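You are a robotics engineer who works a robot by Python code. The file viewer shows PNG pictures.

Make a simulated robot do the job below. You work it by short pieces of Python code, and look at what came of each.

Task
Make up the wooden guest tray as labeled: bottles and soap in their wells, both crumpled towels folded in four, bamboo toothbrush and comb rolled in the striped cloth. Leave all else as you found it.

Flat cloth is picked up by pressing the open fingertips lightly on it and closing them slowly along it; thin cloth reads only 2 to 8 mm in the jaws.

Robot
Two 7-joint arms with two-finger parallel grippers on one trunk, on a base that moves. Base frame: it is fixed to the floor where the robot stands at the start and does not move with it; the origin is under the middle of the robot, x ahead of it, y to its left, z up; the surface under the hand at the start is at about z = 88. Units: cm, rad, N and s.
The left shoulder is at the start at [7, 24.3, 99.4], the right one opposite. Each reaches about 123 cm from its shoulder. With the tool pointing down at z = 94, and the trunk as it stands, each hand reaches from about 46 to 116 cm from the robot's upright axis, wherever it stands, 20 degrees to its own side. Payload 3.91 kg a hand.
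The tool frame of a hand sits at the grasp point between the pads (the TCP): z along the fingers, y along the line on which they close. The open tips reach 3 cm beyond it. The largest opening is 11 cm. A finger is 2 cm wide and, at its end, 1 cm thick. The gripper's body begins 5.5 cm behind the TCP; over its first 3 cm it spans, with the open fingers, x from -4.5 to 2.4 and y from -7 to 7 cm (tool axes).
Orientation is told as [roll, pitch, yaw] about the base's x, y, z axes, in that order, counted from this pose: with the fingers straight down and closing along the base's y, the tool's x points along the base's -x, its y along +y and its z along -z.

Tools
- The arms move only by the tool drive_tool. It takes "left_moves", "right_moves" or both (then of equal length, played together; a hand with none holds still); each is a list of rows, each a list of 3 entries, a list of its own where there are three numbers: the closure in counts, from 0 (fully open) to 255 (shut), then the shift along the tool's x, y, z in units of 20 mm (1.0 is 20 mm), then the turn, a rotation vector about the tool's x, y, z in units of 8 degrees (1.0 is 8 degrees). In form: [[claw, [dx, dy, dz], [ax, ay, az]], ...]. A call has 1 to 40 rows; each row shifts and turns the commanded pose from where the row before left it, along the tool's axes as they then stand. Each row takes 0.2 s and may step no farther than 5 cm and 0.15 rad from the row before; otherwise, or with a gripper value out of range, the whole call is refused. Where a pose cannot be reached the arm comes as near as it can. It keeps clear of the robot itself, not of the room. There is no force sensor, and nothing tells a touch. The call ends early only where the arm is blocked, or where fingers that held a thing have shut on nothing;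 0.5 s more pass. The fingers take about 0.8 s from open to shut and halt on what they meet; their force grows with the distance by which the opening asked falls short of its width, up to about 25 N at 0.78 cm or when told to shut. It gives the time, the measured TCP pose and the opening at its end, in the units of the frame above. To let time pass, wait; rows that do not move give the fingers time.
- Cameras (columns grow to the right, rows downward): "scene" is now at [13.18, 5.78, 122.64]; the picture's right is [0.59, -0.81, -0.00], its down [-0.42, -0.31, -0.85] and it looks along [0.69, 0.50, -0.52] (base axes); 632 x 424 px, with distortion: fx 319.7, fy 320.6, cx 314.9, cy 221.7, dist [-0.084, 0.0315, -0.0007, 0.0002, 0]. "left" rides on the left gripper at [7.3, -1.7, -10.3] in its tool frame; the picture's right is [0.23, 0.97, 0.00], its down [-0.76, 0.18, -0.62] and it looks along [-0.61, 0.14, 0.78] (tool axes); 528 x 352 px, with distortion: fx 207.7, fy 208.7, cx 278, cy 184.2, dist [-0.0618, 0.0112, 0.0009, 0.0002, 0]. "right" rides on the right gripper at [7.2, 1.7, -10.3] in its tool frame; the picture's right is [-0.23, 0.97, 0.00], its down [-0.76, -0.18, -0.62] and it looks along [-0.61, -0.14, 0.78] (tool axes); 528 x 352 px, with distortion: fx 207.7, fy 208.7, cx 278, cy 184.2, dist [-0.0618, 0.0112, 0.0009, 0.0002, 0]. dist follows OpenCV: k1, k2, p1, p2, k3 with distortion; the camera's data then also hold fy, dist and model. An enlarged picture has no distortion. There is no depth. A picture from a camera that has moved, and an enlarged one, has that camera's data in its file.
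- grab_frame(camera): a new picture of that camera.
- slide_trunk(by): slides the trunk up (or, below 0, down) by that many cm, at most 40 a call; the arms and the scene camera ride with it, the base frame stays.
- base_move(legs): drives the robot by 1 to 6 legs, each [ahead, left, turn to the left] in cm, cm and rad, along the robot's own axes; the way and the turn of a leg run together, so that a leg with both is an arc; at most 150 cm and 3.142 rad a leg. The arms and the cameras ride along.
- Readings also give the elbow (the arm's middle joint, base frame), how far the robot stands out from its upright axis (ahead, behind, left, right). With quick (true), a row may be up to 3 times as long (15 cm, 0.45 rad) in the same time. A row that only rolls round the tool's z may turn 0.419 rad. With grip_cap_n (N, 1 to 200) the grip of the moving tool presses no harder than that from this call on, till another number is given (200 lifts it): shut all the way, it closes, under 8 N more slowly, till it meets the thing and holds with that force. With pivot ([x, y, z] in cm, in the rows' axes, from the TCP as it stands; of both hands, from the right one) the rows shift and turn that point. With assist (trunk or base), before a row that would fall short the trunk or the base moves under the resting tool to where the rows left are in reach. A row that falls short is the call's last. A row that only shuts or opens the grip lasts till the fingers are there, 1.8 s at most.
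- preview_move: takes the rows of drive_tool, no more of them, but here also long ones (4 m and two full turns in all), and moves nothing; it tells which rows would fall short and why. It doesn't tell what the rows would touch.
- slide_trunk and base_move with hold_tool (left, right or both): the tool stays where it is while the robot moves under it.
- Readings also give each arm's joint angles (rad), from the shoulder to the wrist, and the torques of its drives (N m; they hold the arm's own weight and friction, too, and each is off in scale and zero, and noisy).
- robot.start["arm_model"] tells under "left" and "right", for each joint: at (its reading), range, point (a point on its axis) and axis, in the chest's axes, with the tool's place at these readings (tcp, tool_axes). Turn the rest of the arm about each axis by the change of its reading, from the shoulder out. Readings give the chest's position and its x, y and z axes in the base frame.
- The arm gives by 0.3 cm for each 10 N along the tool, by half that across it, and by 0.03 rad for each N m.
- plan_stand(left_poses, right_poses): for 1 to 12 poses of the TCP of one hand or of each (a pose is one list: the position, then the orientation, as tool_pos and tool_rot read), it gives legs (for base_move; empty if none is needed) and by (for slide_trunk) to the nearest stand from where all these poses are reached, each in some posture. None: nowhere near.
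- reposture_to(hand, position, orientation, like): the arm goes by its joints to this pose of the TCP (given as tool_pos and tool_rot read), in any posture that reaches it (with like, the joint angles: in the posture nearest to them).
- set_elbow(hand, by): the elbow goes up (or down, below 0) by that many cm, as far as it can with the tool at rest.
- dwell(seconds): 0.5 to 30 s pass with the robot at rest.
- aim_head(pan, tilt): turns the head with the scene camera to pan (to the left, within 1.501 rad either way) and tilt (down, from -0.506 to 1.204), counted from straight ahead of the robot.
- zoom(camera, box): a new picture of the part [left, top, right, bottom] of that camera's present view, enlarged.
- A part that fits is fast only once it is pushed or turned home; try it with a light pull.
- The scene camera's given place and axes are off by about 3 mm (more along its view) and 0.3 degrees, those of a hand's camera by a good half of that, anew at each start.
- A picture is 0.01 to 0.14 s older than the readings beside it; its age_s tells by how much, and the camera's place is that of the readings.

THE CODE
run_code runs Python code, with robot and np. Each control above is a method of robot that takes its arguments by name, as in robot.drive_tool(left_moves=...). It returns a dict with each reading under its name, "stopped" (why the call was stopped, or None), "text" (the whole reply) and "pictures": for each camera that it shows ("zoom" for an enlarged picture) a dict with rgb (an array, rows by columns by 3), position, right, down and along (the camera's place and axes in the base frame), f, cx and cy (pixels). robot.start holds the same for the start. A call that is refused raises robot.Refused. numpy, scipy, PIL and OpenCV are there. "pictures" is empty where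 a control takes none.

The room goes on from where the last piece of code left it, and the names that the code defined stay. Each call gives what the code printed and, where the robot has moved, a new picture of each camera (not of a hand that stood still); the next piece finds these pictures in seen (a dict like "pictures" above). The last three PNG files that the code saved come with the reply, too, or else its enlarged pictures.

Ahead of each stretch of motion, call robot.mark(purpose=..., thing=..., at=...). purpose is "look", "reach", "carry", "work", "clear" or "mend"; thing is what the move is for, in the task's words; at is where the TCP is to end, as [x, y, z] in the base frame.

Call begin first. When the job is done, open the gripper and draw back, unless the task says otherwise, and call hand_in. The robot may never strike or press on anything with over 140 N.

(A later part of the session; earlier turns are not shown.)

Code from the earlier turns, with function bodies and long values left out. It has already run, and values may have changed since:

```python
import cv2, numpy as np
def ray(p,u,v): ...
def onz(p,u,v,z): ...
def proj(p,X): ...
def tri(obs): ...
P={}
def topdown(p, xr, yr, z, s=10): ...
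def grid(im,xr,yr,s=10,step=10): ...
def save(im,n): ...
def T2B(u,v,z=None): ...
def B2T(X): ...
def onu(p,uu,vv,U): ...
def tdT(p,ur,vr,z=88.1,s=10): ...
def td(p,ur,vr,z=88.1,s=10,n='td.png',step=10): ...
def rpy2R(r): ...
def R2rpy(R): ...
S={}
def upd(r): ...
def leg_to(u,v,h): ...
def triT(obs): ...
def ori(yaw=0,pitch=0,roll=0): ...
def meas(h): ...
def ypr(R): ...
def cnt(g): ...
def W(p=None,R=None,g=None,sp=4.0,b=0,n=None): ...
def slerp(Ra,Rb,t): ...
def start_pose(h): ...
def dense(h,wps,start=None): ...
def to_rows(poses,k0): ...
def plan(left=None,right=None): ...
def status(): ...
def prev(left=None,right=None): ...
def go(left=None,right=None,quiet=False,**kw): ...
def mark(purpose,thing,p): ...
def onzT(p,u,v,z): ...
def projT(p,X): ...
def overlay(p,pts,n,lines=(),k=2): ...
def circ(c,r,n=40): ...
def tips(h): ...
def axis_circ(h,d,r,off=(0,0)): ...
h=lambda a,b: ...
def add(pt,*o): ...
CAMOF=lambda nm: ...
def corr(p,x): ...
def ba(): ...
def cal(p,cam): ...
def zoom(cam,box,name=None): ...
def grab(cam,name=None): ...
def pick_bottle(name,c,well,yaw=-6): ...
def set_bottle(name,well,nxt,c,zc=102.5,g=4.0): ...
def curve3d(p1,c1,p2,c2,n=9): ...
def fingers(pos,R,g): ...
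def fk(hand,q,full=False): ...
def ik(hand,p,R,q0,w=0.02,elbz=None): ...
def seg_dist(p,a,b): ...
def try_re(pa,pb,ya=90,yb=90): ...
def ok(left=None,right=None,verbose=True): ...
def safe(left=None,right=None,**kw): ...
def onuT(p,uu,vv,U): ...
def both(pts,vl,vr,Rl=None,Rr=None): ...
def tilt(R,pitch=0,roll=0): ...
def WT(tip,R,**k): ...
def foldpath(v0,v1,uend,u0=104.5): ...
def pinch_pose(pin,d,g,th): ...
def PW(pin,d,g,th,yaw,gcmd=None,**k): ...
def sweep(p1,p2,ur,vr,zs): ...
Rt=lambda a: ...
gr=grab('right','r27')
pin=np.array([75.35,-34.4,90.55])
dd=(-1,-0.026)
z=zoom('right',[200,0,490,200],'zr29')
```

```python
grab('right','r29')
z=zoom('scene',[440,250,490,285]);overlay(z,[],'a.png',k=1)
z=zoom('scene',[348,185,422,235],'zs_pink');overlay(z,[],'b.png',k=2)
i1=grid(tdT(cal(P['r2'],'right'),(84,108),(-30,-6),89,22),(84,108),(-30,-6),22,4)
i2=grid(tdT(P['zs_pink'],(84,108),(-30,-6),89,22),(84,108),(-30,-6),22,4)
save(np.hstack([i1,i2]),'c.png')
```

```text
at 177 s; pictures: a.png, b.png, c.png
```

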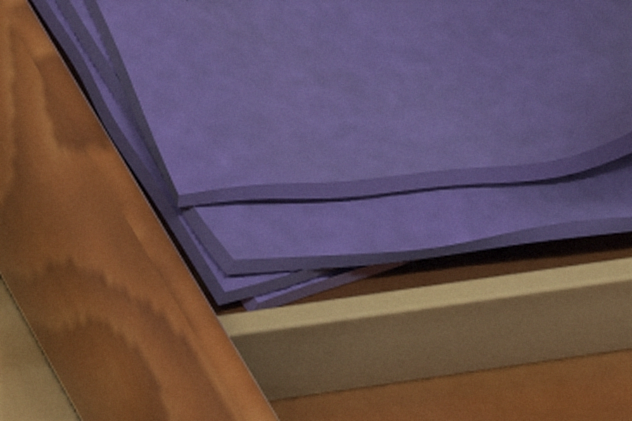

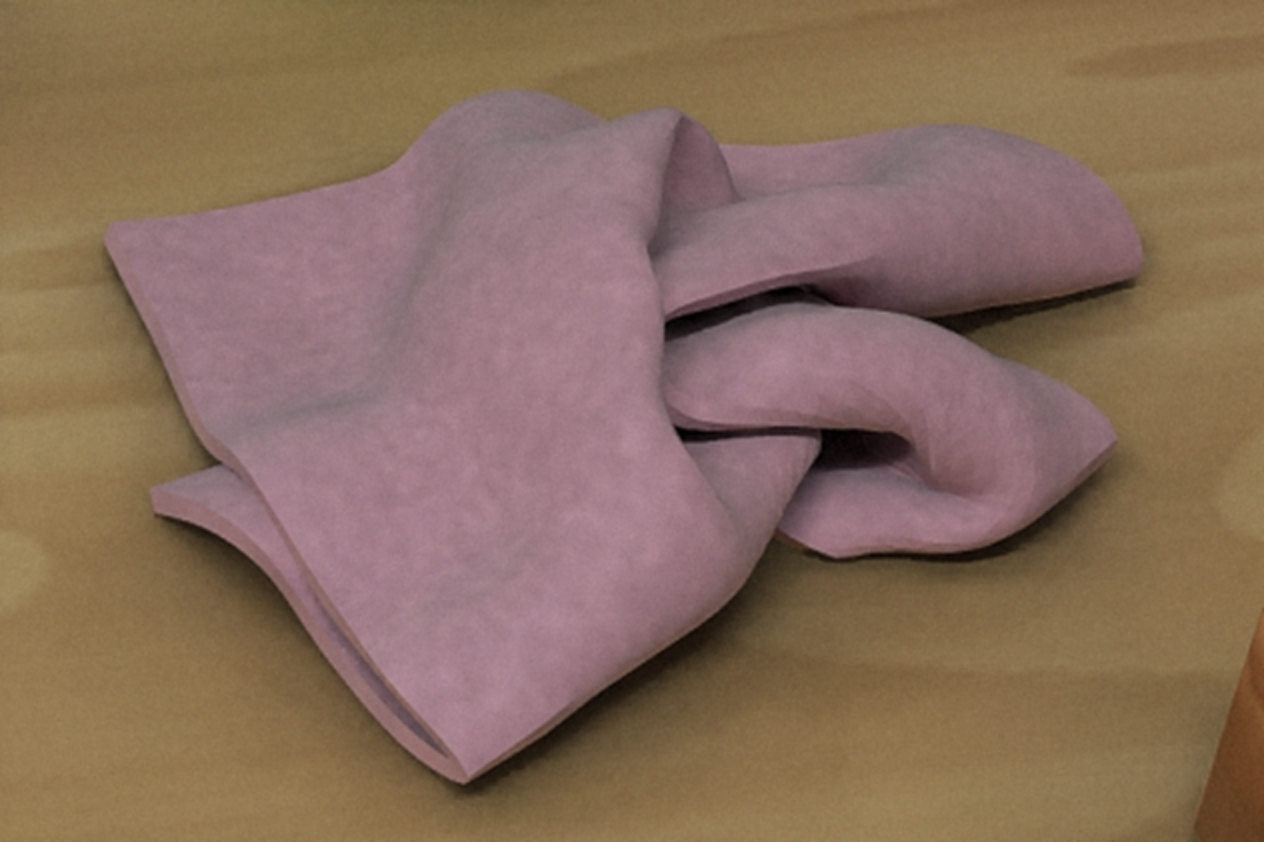

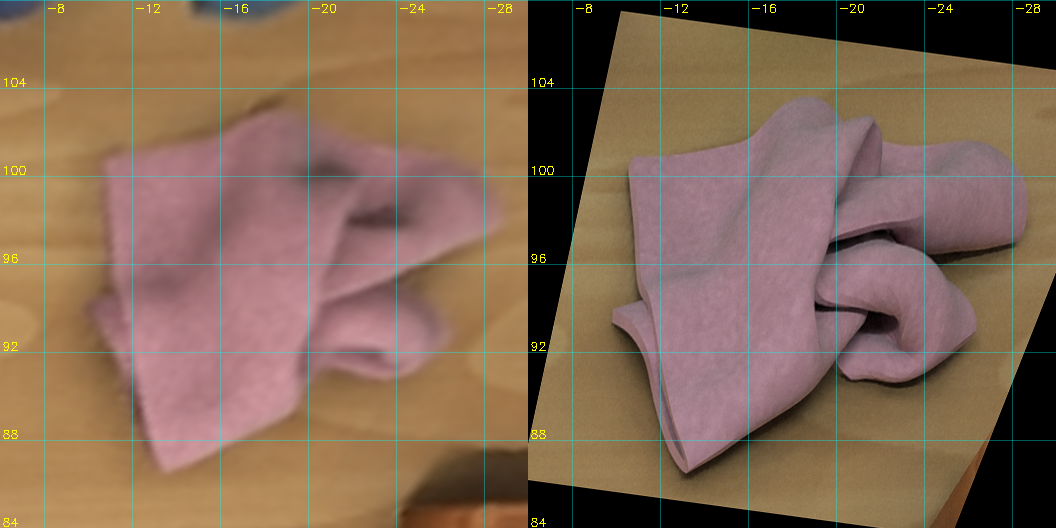

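```python
pin=np.array([98.9,-13.6,88.2])
w=PW(pin+[0,0,4.5],(0,1),3.8,5,0,sp=2.5); w0=PW(pin,(0,1),3.8,5,0)
mark('reach','pink towel corner',w0['p'])
safe(right=[W(w['p']+[-1,0,6.5],w['R'],3.8,sp=4.5,b=4),w])
z=zoom('right',[165,10,405,200],'zr30')
overlay(z,[],'a.png',fingers(w0['p'],w0['R'],3.8))
z=zoom('scene',[335,175,425,240],'zs30');overlay(z,tips('right'),'b.png',fingers(w0['p'],w0['R'],3.8),k=1)
```

```text
t 181.2 right 15 rows p [ 99.03 -11.53  95.45] err [ 0.13 -0.09 -0.07] ypr [-0.11  0.23 -5.1 ] gap 3.93 q [ 1.52  0.73 -1.73  1.65 -1.68  1.45 -2.22]
at 181 s; pictures: scene, right, a.png, b.png
```

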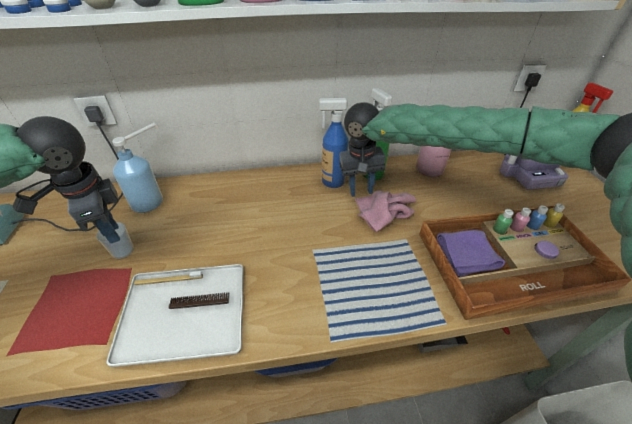

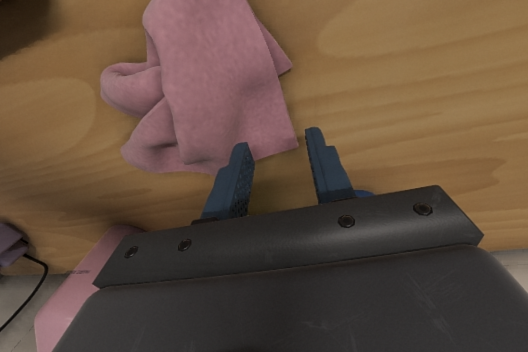

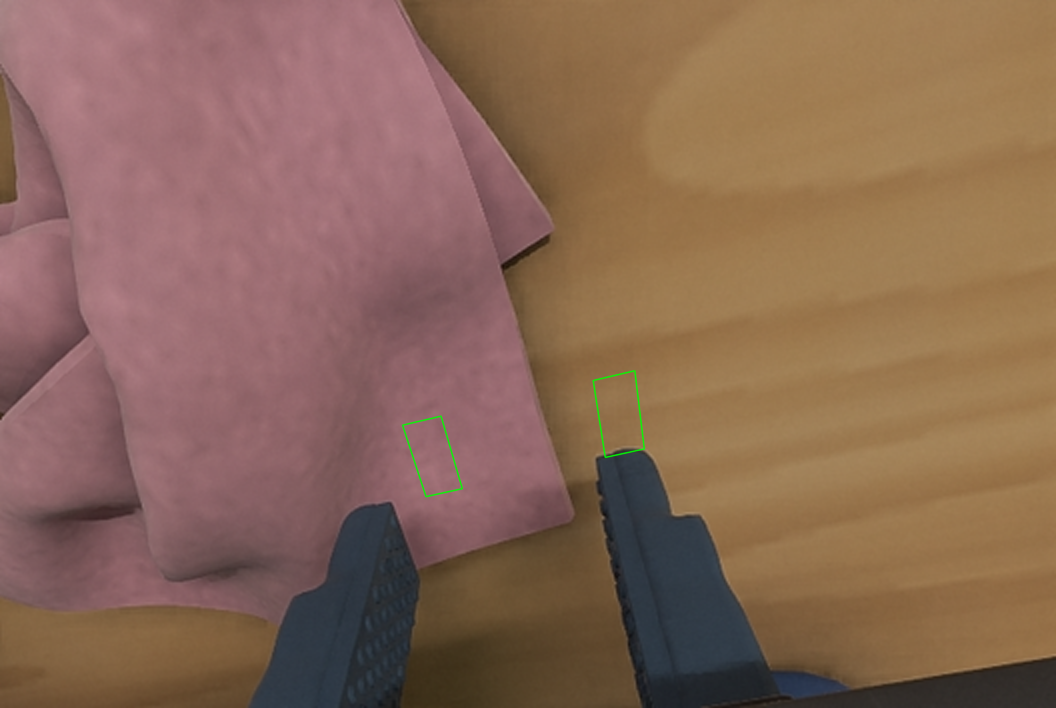

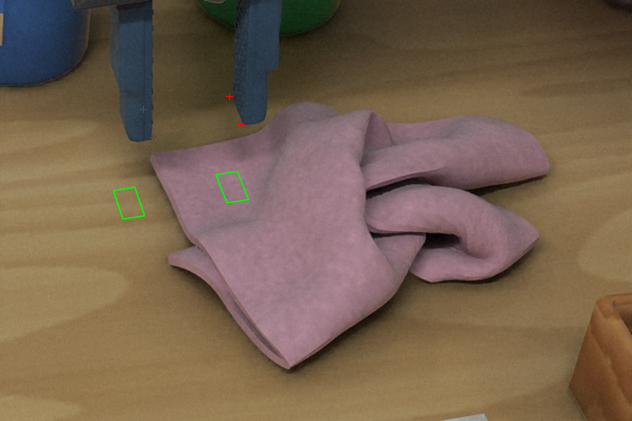

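```python
print('A',triT([(P['zr30'],*h(574,519)),(P['zs30'],151,157)]),'B',triT([(P['zr30'],*h(554,229)),(P['zs30'],167,255)]))
def pinch(hand,pin,d,g0,yaw,th0,th1,gend,step=0.4):
    n=max(3,int(round((g0-1.6)/step))); wp=[]
    gs=np.linspace(g0,max(gend+.4,1.5),n+1)[1:]
    for i,g in enumerate(gs): wp.append(PW(pin,d,g,th0+(th1-th0)*((i+1)/n)**1.3,yaw,n=1))
    wp.append(PW(pin,d,gend,th1,yaw,gcmd=0,n=1)); wp.append(W(n=2))
    return wp
pin=np.array([99.4,-14.0,88.2])
safe(right=[PW(pin+[0,0,1.5],(0,1),3.5,5,0,sp=1.8),PW(pin,(0,1),3.5,5,0,n=2),W(n=1)]+pinch('right',pin,(0,1),3.5,0,5,12,0.7))
print(S['right_joint torques'])
z=zoom('right',[205,70,375,200],'zr31');overlay(z,[],'a.png',k=1)
z=zoom('scene',[340,180,410,235],'zs31');overlay(z,[],'b.png',k=1)
```

```text
A (array([101.19, -10.84,  88.47]), [0.01, 0.01]) B (array([ 94.48, -10.05,  88.49]), [0.04, 0.04])
t 184.4 right 13 rows p [ 99.42 -13.05  91.23] err [ 0.02 -0.01  0.17] ypr [  0.17   0.11 -12.09] gap 0.42 q [ 1.51  0.7  -1.81  1.61 -1.76  1.46 -2.21]
[38.83, 4.97, 13.13, -3.21, -0.15, -0.03, 0.6]
at 184 s; pictures: scene, right, a.png, b.png
```

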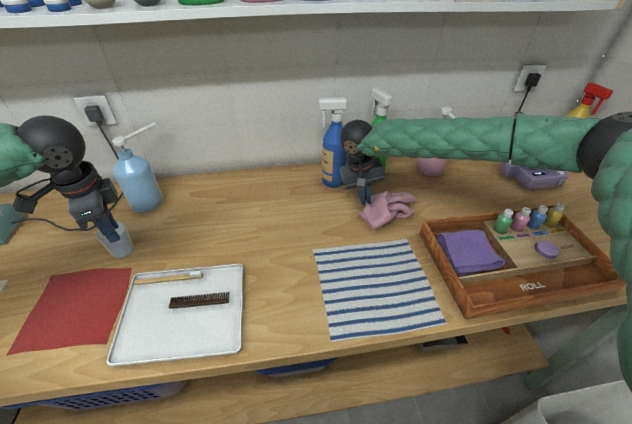

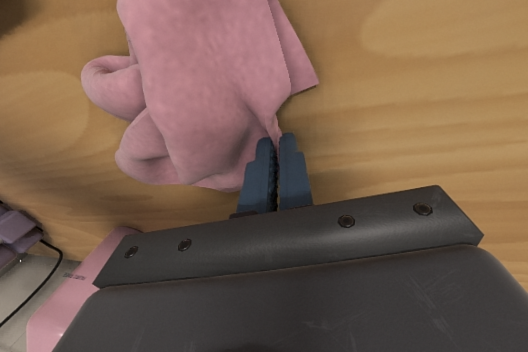

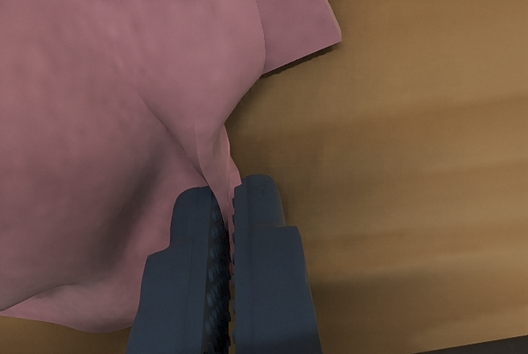

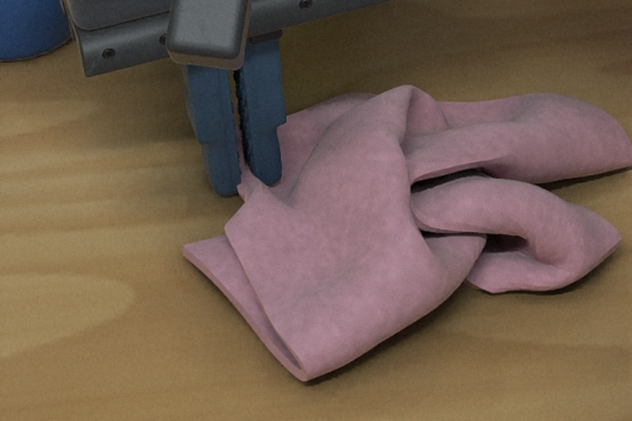

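```python
mark('work','pink towel',[91,-26,100])
safe(right=[WT([98,-15,94],ori(-15,0,-6),n=4,b=2),WT([91,-26,97.5],ori(-90),n=11)],left=[W([86,10,105],ori(-110),4.0,n=15)])
z=zoom('scene',[335,170,435,245],'zs32');overlay(z,[],'b.png',k=2)
```

```text
t 188.6 left 15 rows p [ 86.08   9.89 105.07] err [ 0.08 -0.11  0.07] ypr [-110.12    0.      0.11] gap 3.87 q [ 1.72  0.49 -1.79  1.9   1.63 -1.38 -0.52]
t 188.6 right 15 rows p [ 90.91 -26.02 100.3 ] err [-0.09 -0.02 -0.2 ] ypr [-89.95   0.23   0.  ] gap 0.42 q [ 1.54  1.06 -1.67  1.85 -1.63  1.45 -0.79]
at 189 s; pictures: scene, right, left, b.png
```

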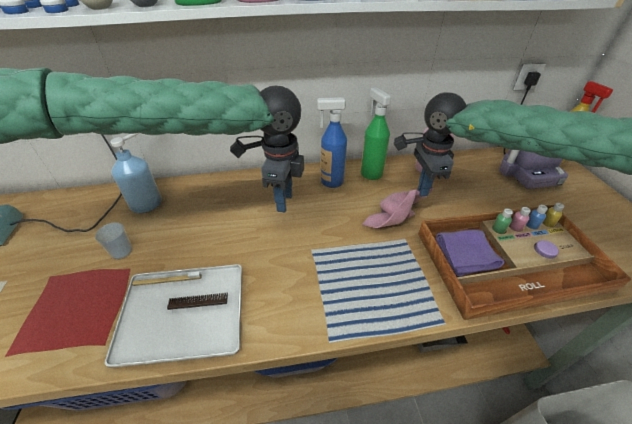

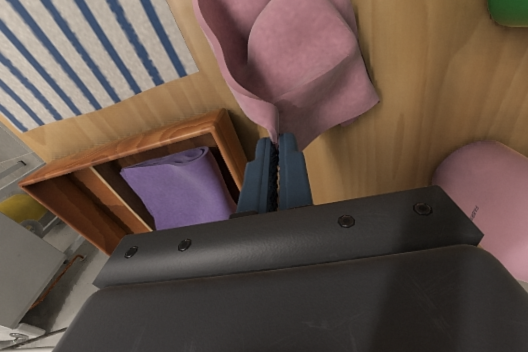

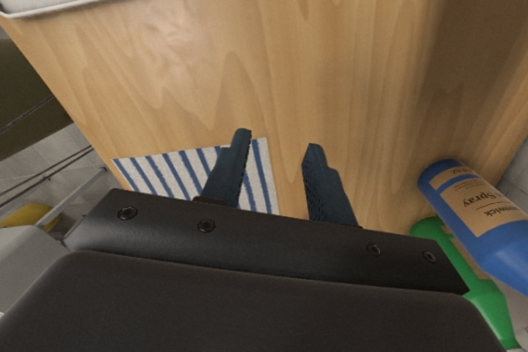

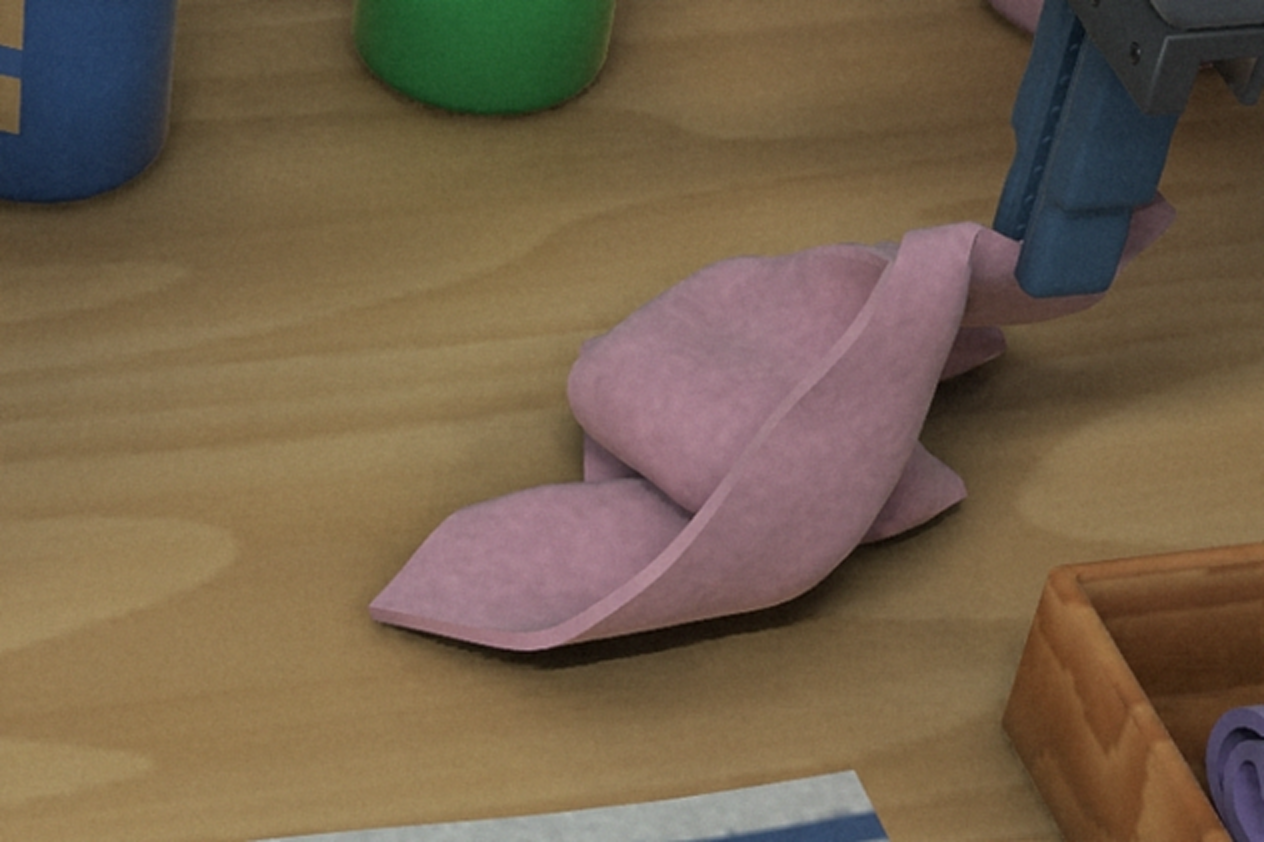

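```python
Bp=onzT(P['zs32'],*h(371,606),88.4);E1=onzT(P['zs32'],*h(535,634),89.0);E2=onzT(P['zs32'],*h(450,516),88.6);print(Bp,E1,E2)
mark('reach','pink towel second corner',[Bp[0]+.5,Bp[1]-1.8,91])
safe(right=[WT([92,-29.5,94.2],ori(-90,0,0),n=8)],left=[W([Bp[0]+.3,Bp[1]-1.0,101],ori(-100),4.5,n=6,b=2),W([Bp[0]+.3,Bp[1]-1.6,96.5],n=2)])
z=zoom('scene',[340,185,420,240],'zs33');overlay(z,tips('left'),'b.png',k=1)
z=zoom('left',[195,70,365,200],'zl33');overlay(z,[Bp],'a.png',k=2)
```

```text
[ 90.51 -10.72  88.4 ] [ 88.43 -14.19  89.  ] [ 93.2 -13.4  88.6]
t 191.3 left 8 rows p [ 90.96 -12.26  96.55] err [0.16 0.06 0.05] ypr [-99.75  -0.17  -0.29] gap 4.56 q [ 1.59  0.07 -1.8   1.46  1.61 -1.34 -0.35]
t 191.3 right 8 rows p [ 92.03 -29.43  97.14] err [ 0.03  0.07 -0.06] ypr [-89.95   0.23   0.  ] gap 0.42 q [ 1.52  1.08 -1.7   1.8  -1.64  1.4  -0.85]
at 191 s; pictures: scene, right, left, b.png, a.png
```

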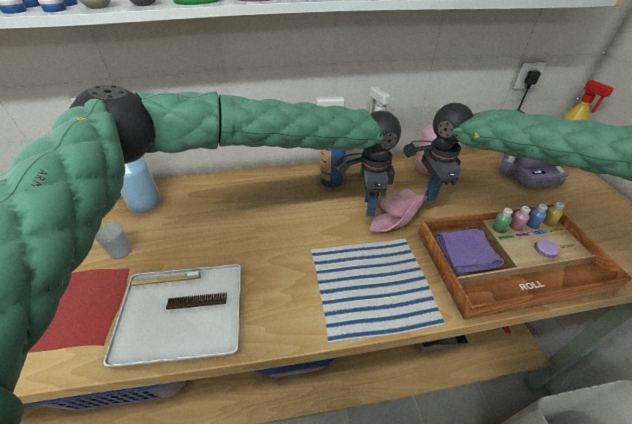

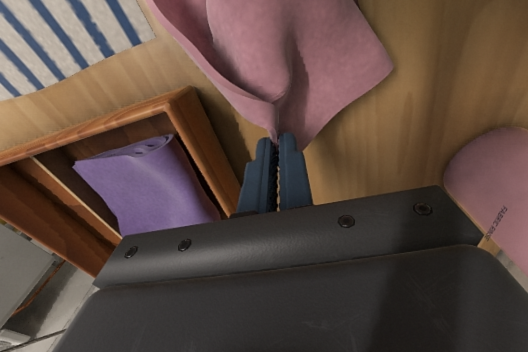

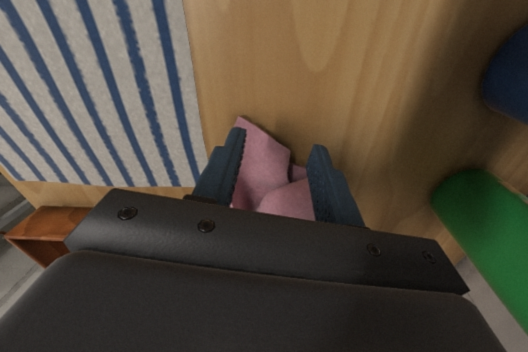

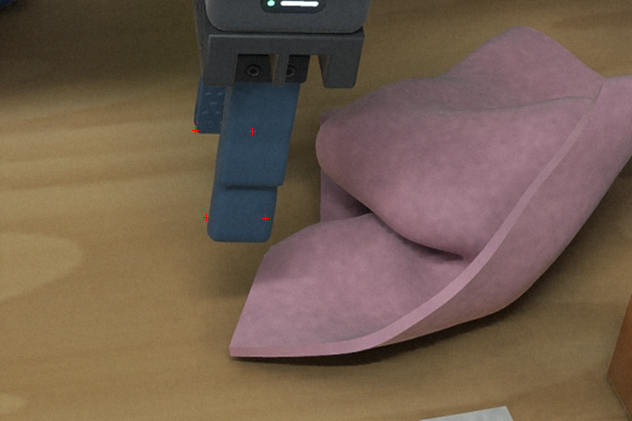

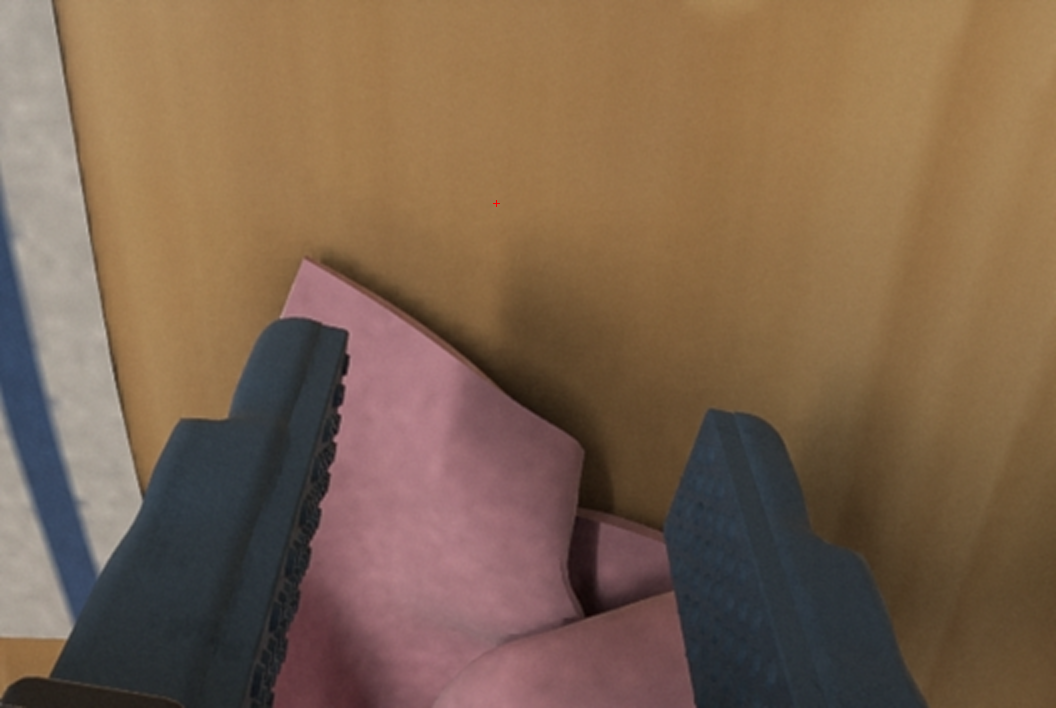

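```python
# left camera: refine its mount from the fingertips seen earlier is not needed; triangulate
Bp,e=triT([(P['zl33'],*h(305,260)),(P['zs33'],231,348)]);print(Bp,e)
print(triT([(P['zl33'],*h(582,450)),(P['zs33'],268,252)]))
for uv,zz in [((300,346),88.6),((350,342),88.9),((300,346),89.2),((350,342),89.6)]: print(onzT(P['zs33'],*uv,zz))
pin=np.array([90.0,-14.0,88.3]); 
w0=PW(pin,(-1,0.1),3.8,5,-96)
overlay(P['zs33'],[],'b.png',fingers(w0['p'],w0['R'],3.8),k=1)
overlay(P['zl33'],[],'a.png',fingers(w0['p'],w0['R'],3.8),k=1)
ok(left=[w0])
```

```text
[ 87.38 -11.89  88.57] [0.1, 0.1]
(array([ 92.28, -14.89,  88.44]), [0.24, 0.24])
[ 87.15 -14.38  88.6 ]
[ 86.81 -16.03  88.9 ]
[ 86.58 -14.14  89.2 ]
[ 86.16 -15.73  89.6 ]
2 every row is in reach
at 191 s; pictures: scene, b.png, a.png
```

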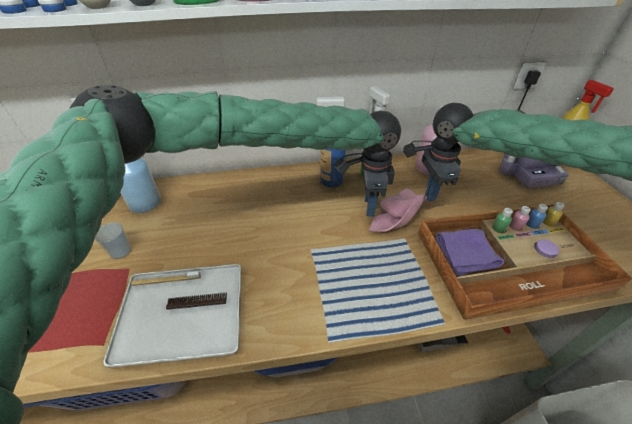

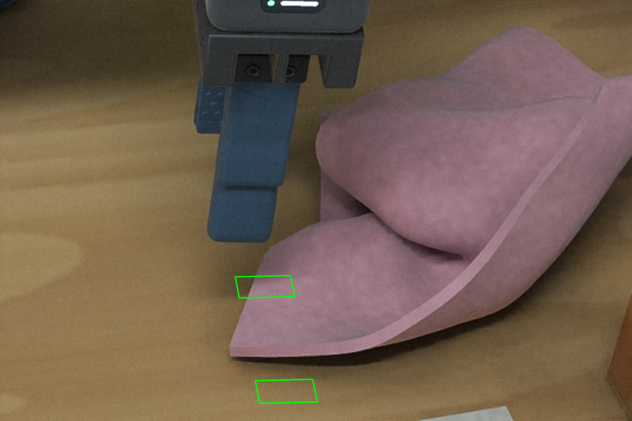

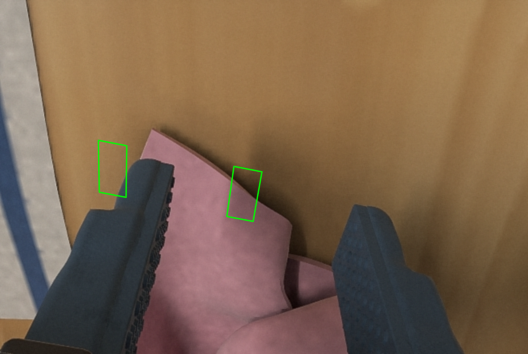

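```python
pin=np.array([89.7,-14.3,88.25]); dd=(-np.cos(np.radians(7)),np.sin(np.radians(7)))
mark('reach','pink towel second corner',PW(pin,dd,3.5,5,-97)['p'])
safe(left=[PW(pin+[0,0,2],dd,3.5,5,-97,sp=1.8,b=1),PW(pin,dd,3.5,5,-97,n=2),W(n=1)]+pinch('left',pin,dd,3.5,-97,5,12,0.7))
print(S['left_joint torques'])
z=zoom('left',[205,70,375,200],'zl34');overlay(z,[],'a.png',k=1)
z=zoom('scene',[345,185,435,245],'zs34');overlay(z,[],'b.png',k=1)
```

```text
t 194.2 left 14 rows p [ 88.63 -14.14  91.26] err [-0.11  0.04  0.15] ypr [-97.23   0.17  12.2 ] gap 0.87 q [ 1.59  0.03 -1.91  1.55  1.36 -1.21 -0.1 ]
[59.93, 2.16, 21.58, 0.37, -0.6, 0.1, 0.06]
at 194 s; pictures: scene, left, a.png, b.png
```

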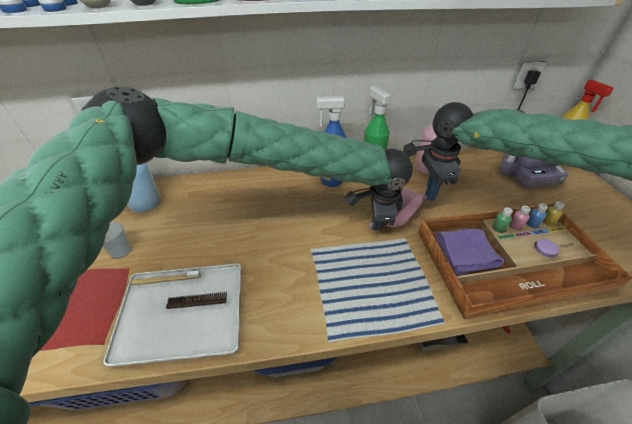

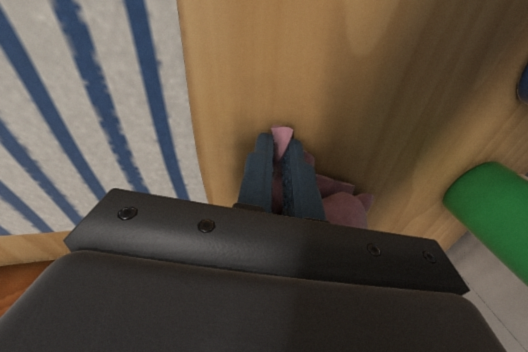

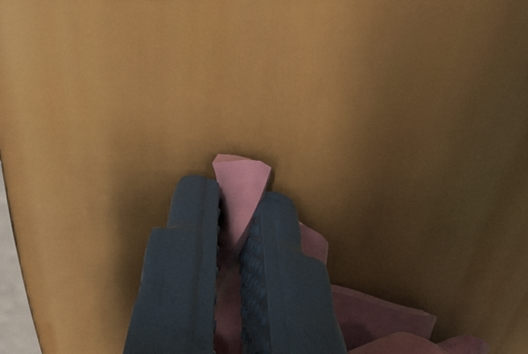

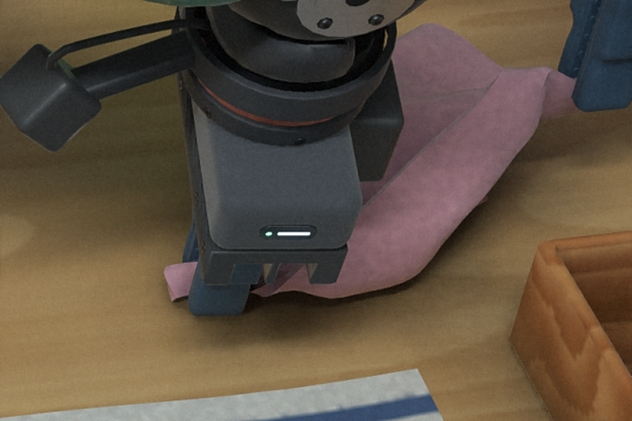

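```python
mark('carry','pink towel',[90,22,119])
safe(left=[W([89.3,-11,101],ori(-92),n=4,b=3),W([90,-3,118],ori(-90),n=6,b=6),W([90,31.9,119],n=11)],
     right=[W([91,-29.5,102],n=4,b=3),W([90,-22.8,118],n=6,b=6),W([90,12.1,119],n=11)])
z=zoom('scene',[140,90,320,260],'zs35');overlay(z,[],'b.png',k=2)
```

```text
t 199.1 left 21 rows p [ 89.99  32.   118.75] err [-0.01  0.1  -0.25] ypr [-90.13  -0.11  -0.11] gap 0.84 q [ 1.85  0.84 -1.71  1.91  1.76 -1.57 -0.51]
t 199.1 right 21 rows p [ 90.08  12.31 118.85] err [ 0.08  0.21 -0.15] ypr [-90.36   0.11   0.  ] gap 0.42 q [ 1.74  0.48 -1.57  1.79 -1.42  1.61 -0.27]
at 199 s; pictures: scene, right, left, b.png
```

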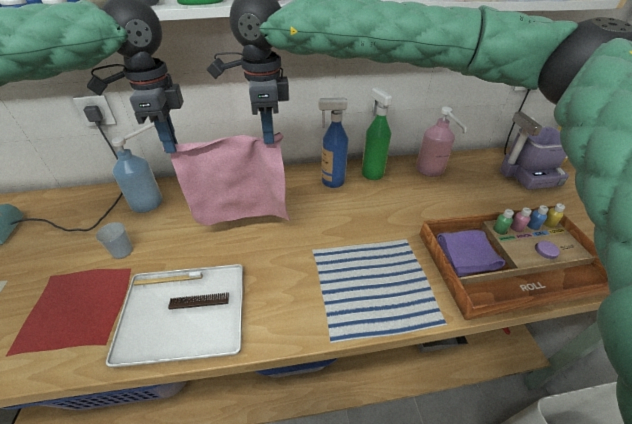

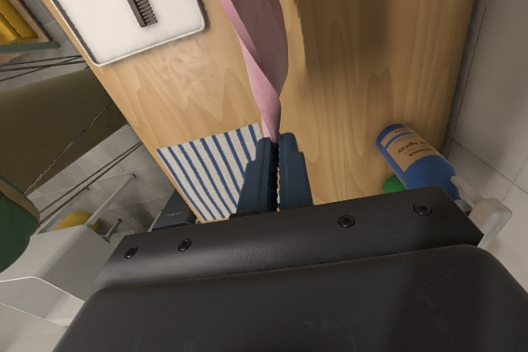

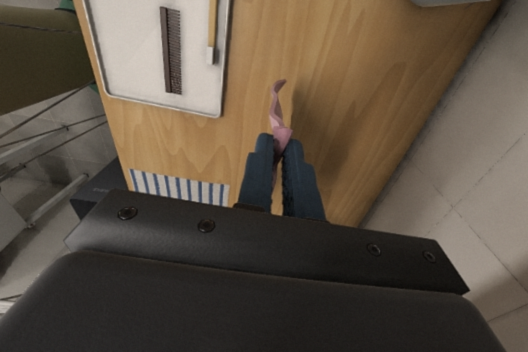

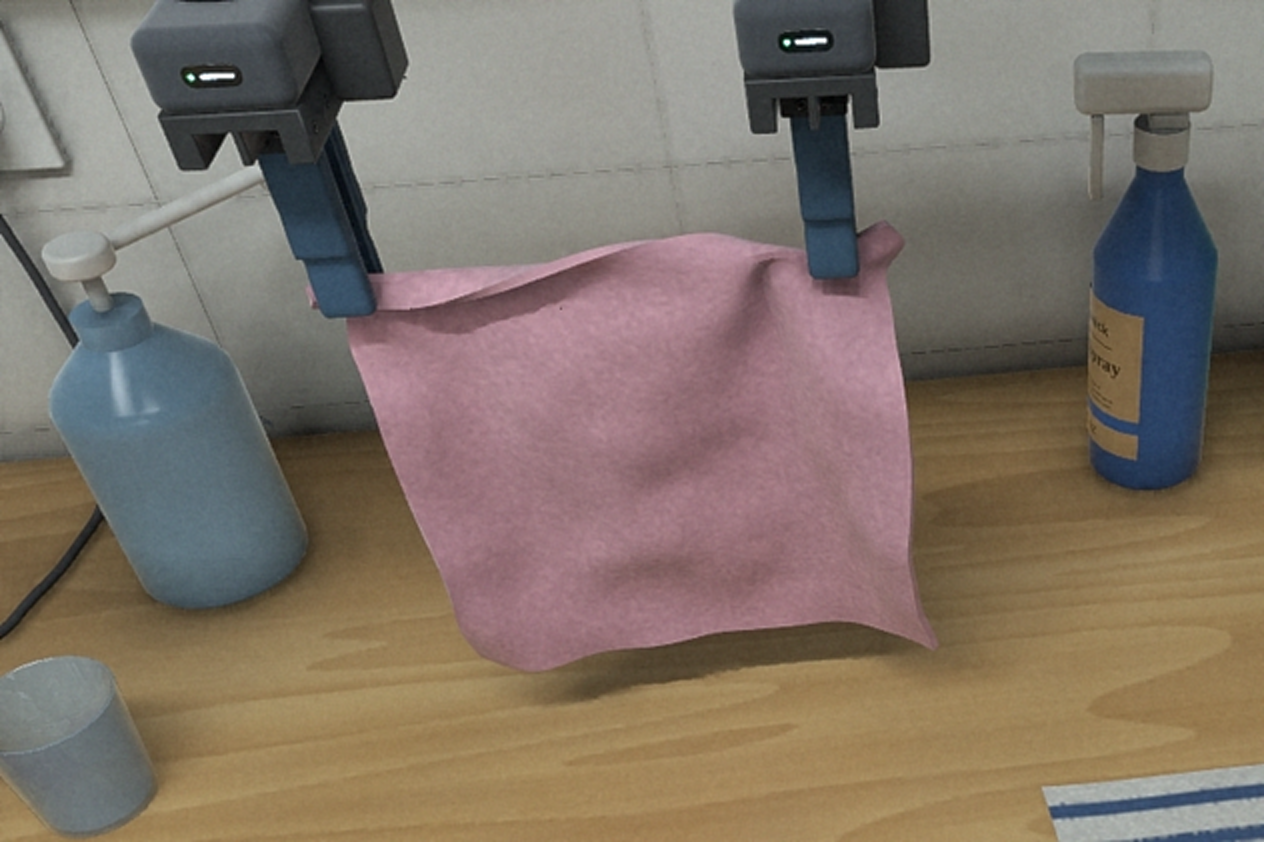

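```python
a=zoom('left',[235,65,325,165],'zl35');b=zoom('right',[215,40,335,170],'zr35');c=zoom('scene',[155,120,295,175],'zs35b')
def hcat(*ims):
    H=max(i.shape[0] for i in ims); return np.hstack([np.pad(i,((0,H-i.shape[0]),(0,4),(0,0))) for i in ims])
save(hcat(a['rgb'],b['rgb']),'a.png');overlay(c,[],'b.png',k=2)
c=zoom('scene',[170,185,300,240],'zs35c');overlay(c,[],'c.png',k=1)
```

```text
at 201 s; pictures: a.png, b.png, c.png
```

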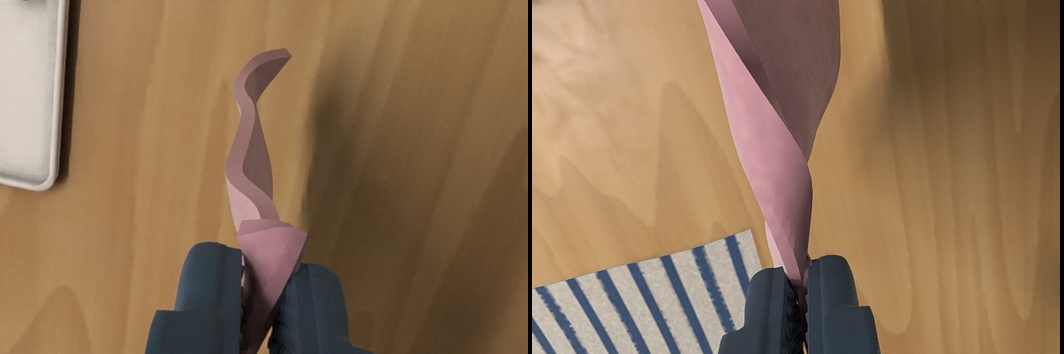

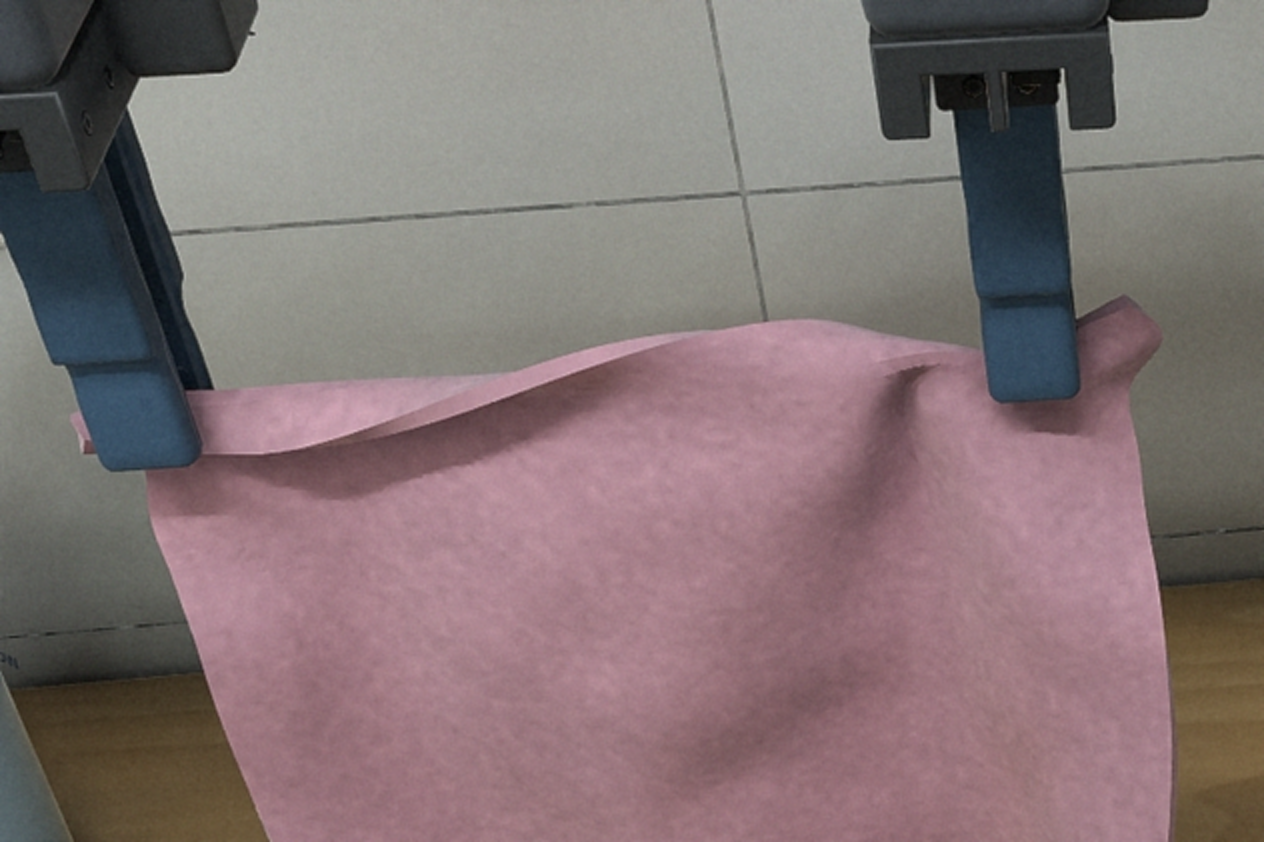

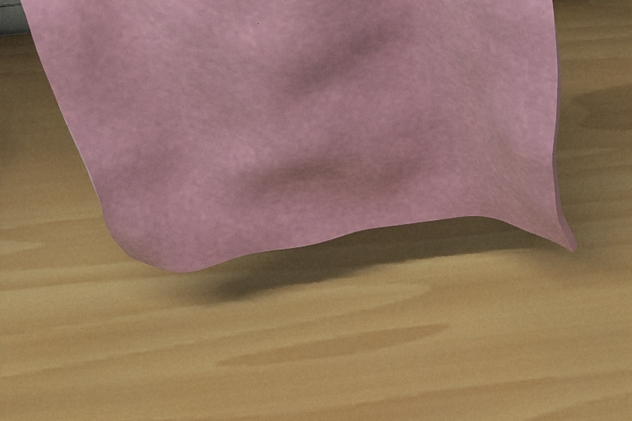

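```python
def lay(v0,v1,pts): return [WT([u,v1,z],tilt(ori(-90),pt),n=n,b=b) for u,z,pt,n,b in pts]
pts=[(105,112,-24,7,2),(102.5,108.8,-22,3,1),(96,106,-14,5,1),(85,96.8,0,9,0)]
mark('work','pink towel',[85,22,99.8])
safe(left=lay(32,32.1,pts),right=lay(12.3,11.9,pts))
z=zoom('scene',[165,170,315,275],'zs36');overlay(z,[],'b.png',k=1)
a=tdT(grab('right'),(82,108),(4,40),88.3,14);b=tdT(grab('left'),(82,108),(4,40),88.3,14)
save(hcat(grid(b,(82,108),(4,40),14,2),grid(a,(82,108),(4,40),14,2)),'a.png')
```

```text
t 206.2 left 24 rows p [85.04 32.17 99.83] err [0.04 0.07 0.03] ypr [-89.73  -0.4    0.29] gap 0.84 q [ 1.65  0.89 -1.82  2.04  1.52 -1.37 -0.41]
t 206.2 right 24 rows p [85.08 12.   99.73] err [ 0.08  0.1  -0.07] ypr [-90.07   0.     0.63] gap 0.42 q [ 1.55  0.52 -1.7   1.92 -1.65  1.44 -0.17]
at 206 s; pictures: scene, right, left, b.png, a.png
```

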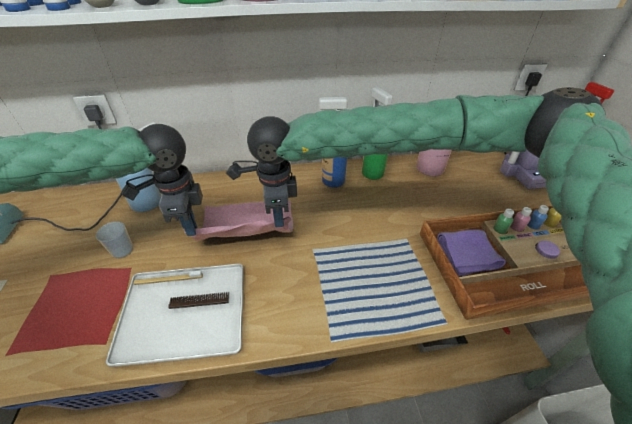

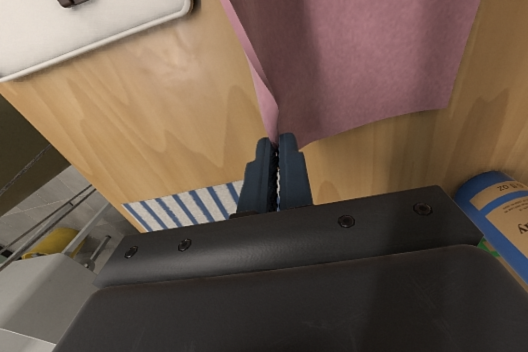

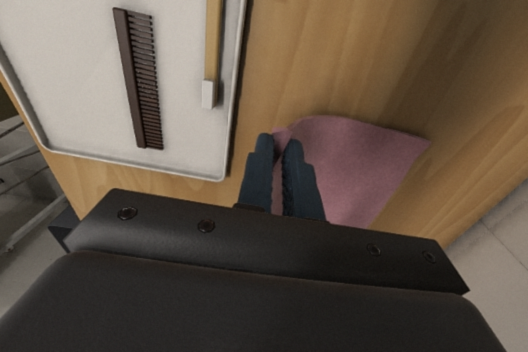

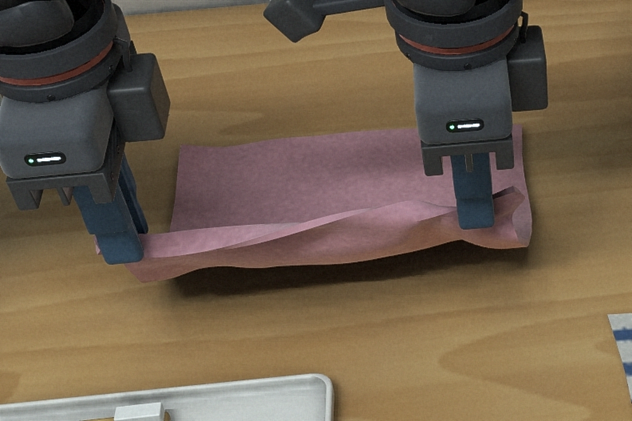

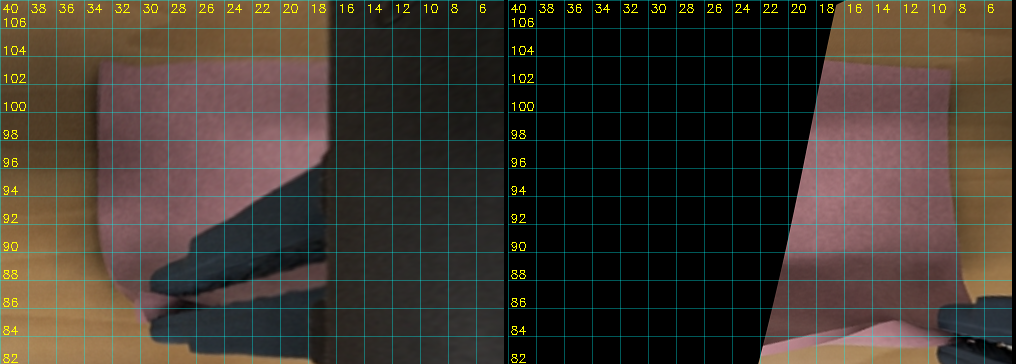

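```python
def foldback(v0,v1,uend):
    pts=[(89.5,98,3,4),(94.6,96.9,9,4),(uend-1.6,93,15,4),(uend,89.6,19,3)]
    return [WT([u,v0+(v1-v0)*(i+1)/4,z],tilt(ori(-90),pt),n=n,b=1.5 if i<3 else 0) for i,(u,z,pt,n) in enumerate(pts)]
mark('work','pink towel',[101.5,21.5,92.5])
safe(left=foldback(32.1,31.6,100.7),right=foldback(12,11.2,100.3))
z=zoom('scene',[175,170,315,260],'zs37');overlay(z,[],'b.png',k=2)
a=zoom('left',[140,70,370,200],'zl37');b=zoom('right',[110,0,370,190],'zr37');save(hcat(a['rgb'],b['rgb']),'a.png')
```

```text
t 209.6 left 15 rows p [101.58  31.57  92.29] err [-0.09 -0.03 -0.15] ypr [-90.07   0.   -19.42] gap 0.84 q [ 1.53  0.6  -1.81  1.39  1.81 -1.53 -0.81]
t 209.6 right 15 rows p [101.23  11.31  92.32] err [-0.05  0.11 -0.12] ypr [-90.13  -0.17 -19.42] gap 0.42 q [ 1.44  0.33 -1.68  1.28 -1.38  1.59 -0.64]
at 210 s; pictures: scene, right, left, b.png, a.png
```

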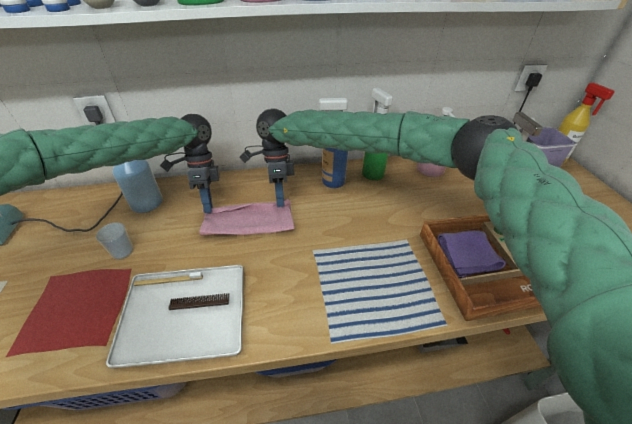

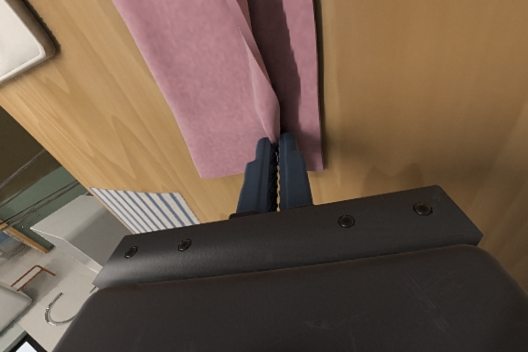

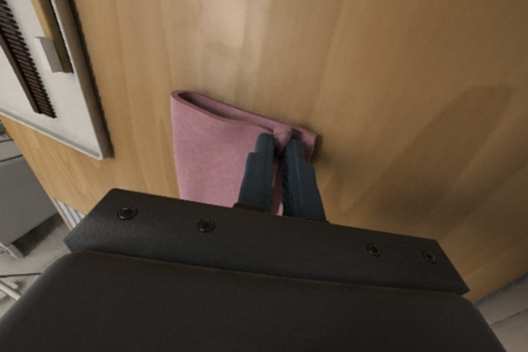

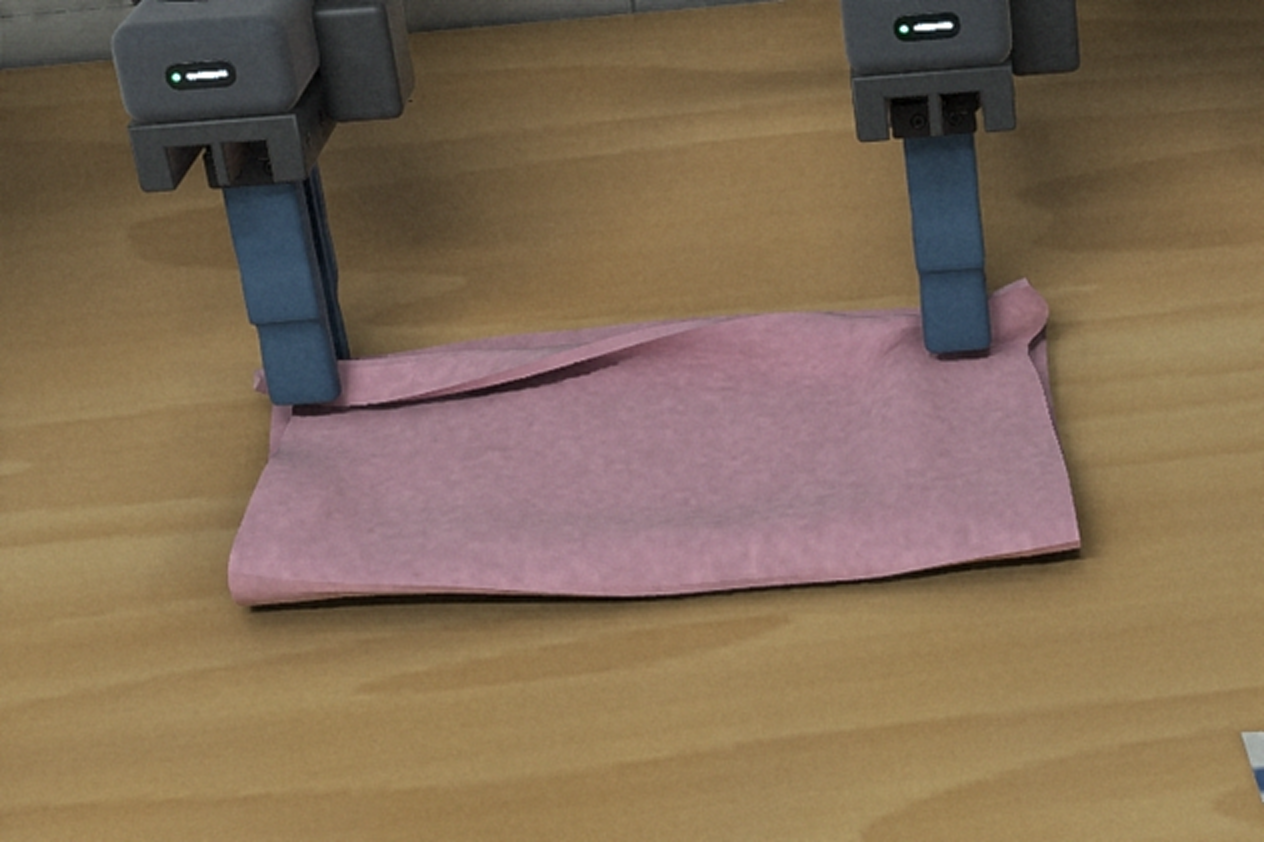

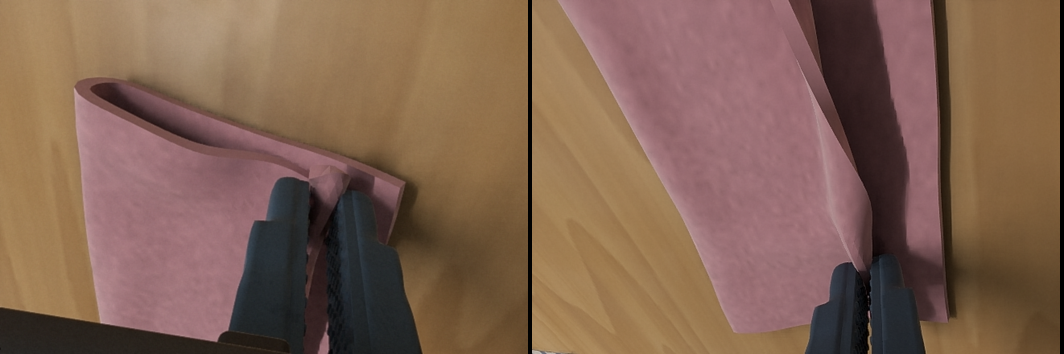

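```python
cr_=onzT(P['zr37'],203,332,88.6);cl_=onzT(P['zl37'],76,92,88.9);print(cl_,cr_,onzT(P['zl37'],404,183,88.3),onzT(P['zr37'],415,321,88.3))
mark('clear','pink towel',[96,22,104])
Rb=tilt(ori(-90),17)
safe(left=[WT([100.9,31.7,89.7],Rb,g=2.0,n=3),WT([104.2,32.2,90.2],tilt(ori(-90),10),n=4,b=1),WT([102,34,96],ori(-90),n=3,b=2),W([82,45,106],ori(-90),3.5,n=7)],
     right=[WT([100.5,11.1,89.7],Rb,g=2.0,n=3),WT([103.8,10.6,90.2],tilt(ori(-90),10),n=4,b=1),WT([102,12,96],ori(-85),n=3,b=2),W([97,20,103],ori(-40),3.5,n=7)])
z=zoom('scene',[175,180,315,260],'zs38');overlay(z,[],'b.png',k=1)
td(z,(86,108),(4,38),88.6,16,'a.png',2)
```

```text
[90.93 32.42 88.9 ] [89.84  7.63 88.6 ] [102.74  33.12  88.3 ] [102.82   8.41  88.3 ]
t 214.8 left 17 rows p [ 81.93  44.78 106.06] err [-0.07 -0.22  0.06] ypr [-89.84   0.17   0.29] gap 3.45 q [ 1.76  1.13 -1.83  2.11  1.58 -1.45 -0.59]
t 214.8 right 17 rows p [ 96.86  19.49 102.92] err [-0.14 -0.51 -0.08] ypr [-39.82  -0.11   0.  ] gap 3.57 q [ 1.58  0.32 -1.67  1.55 -1.57  1.47 -1.22]
at 215 s; pictures: scene, right, left, b.png, a.png
```

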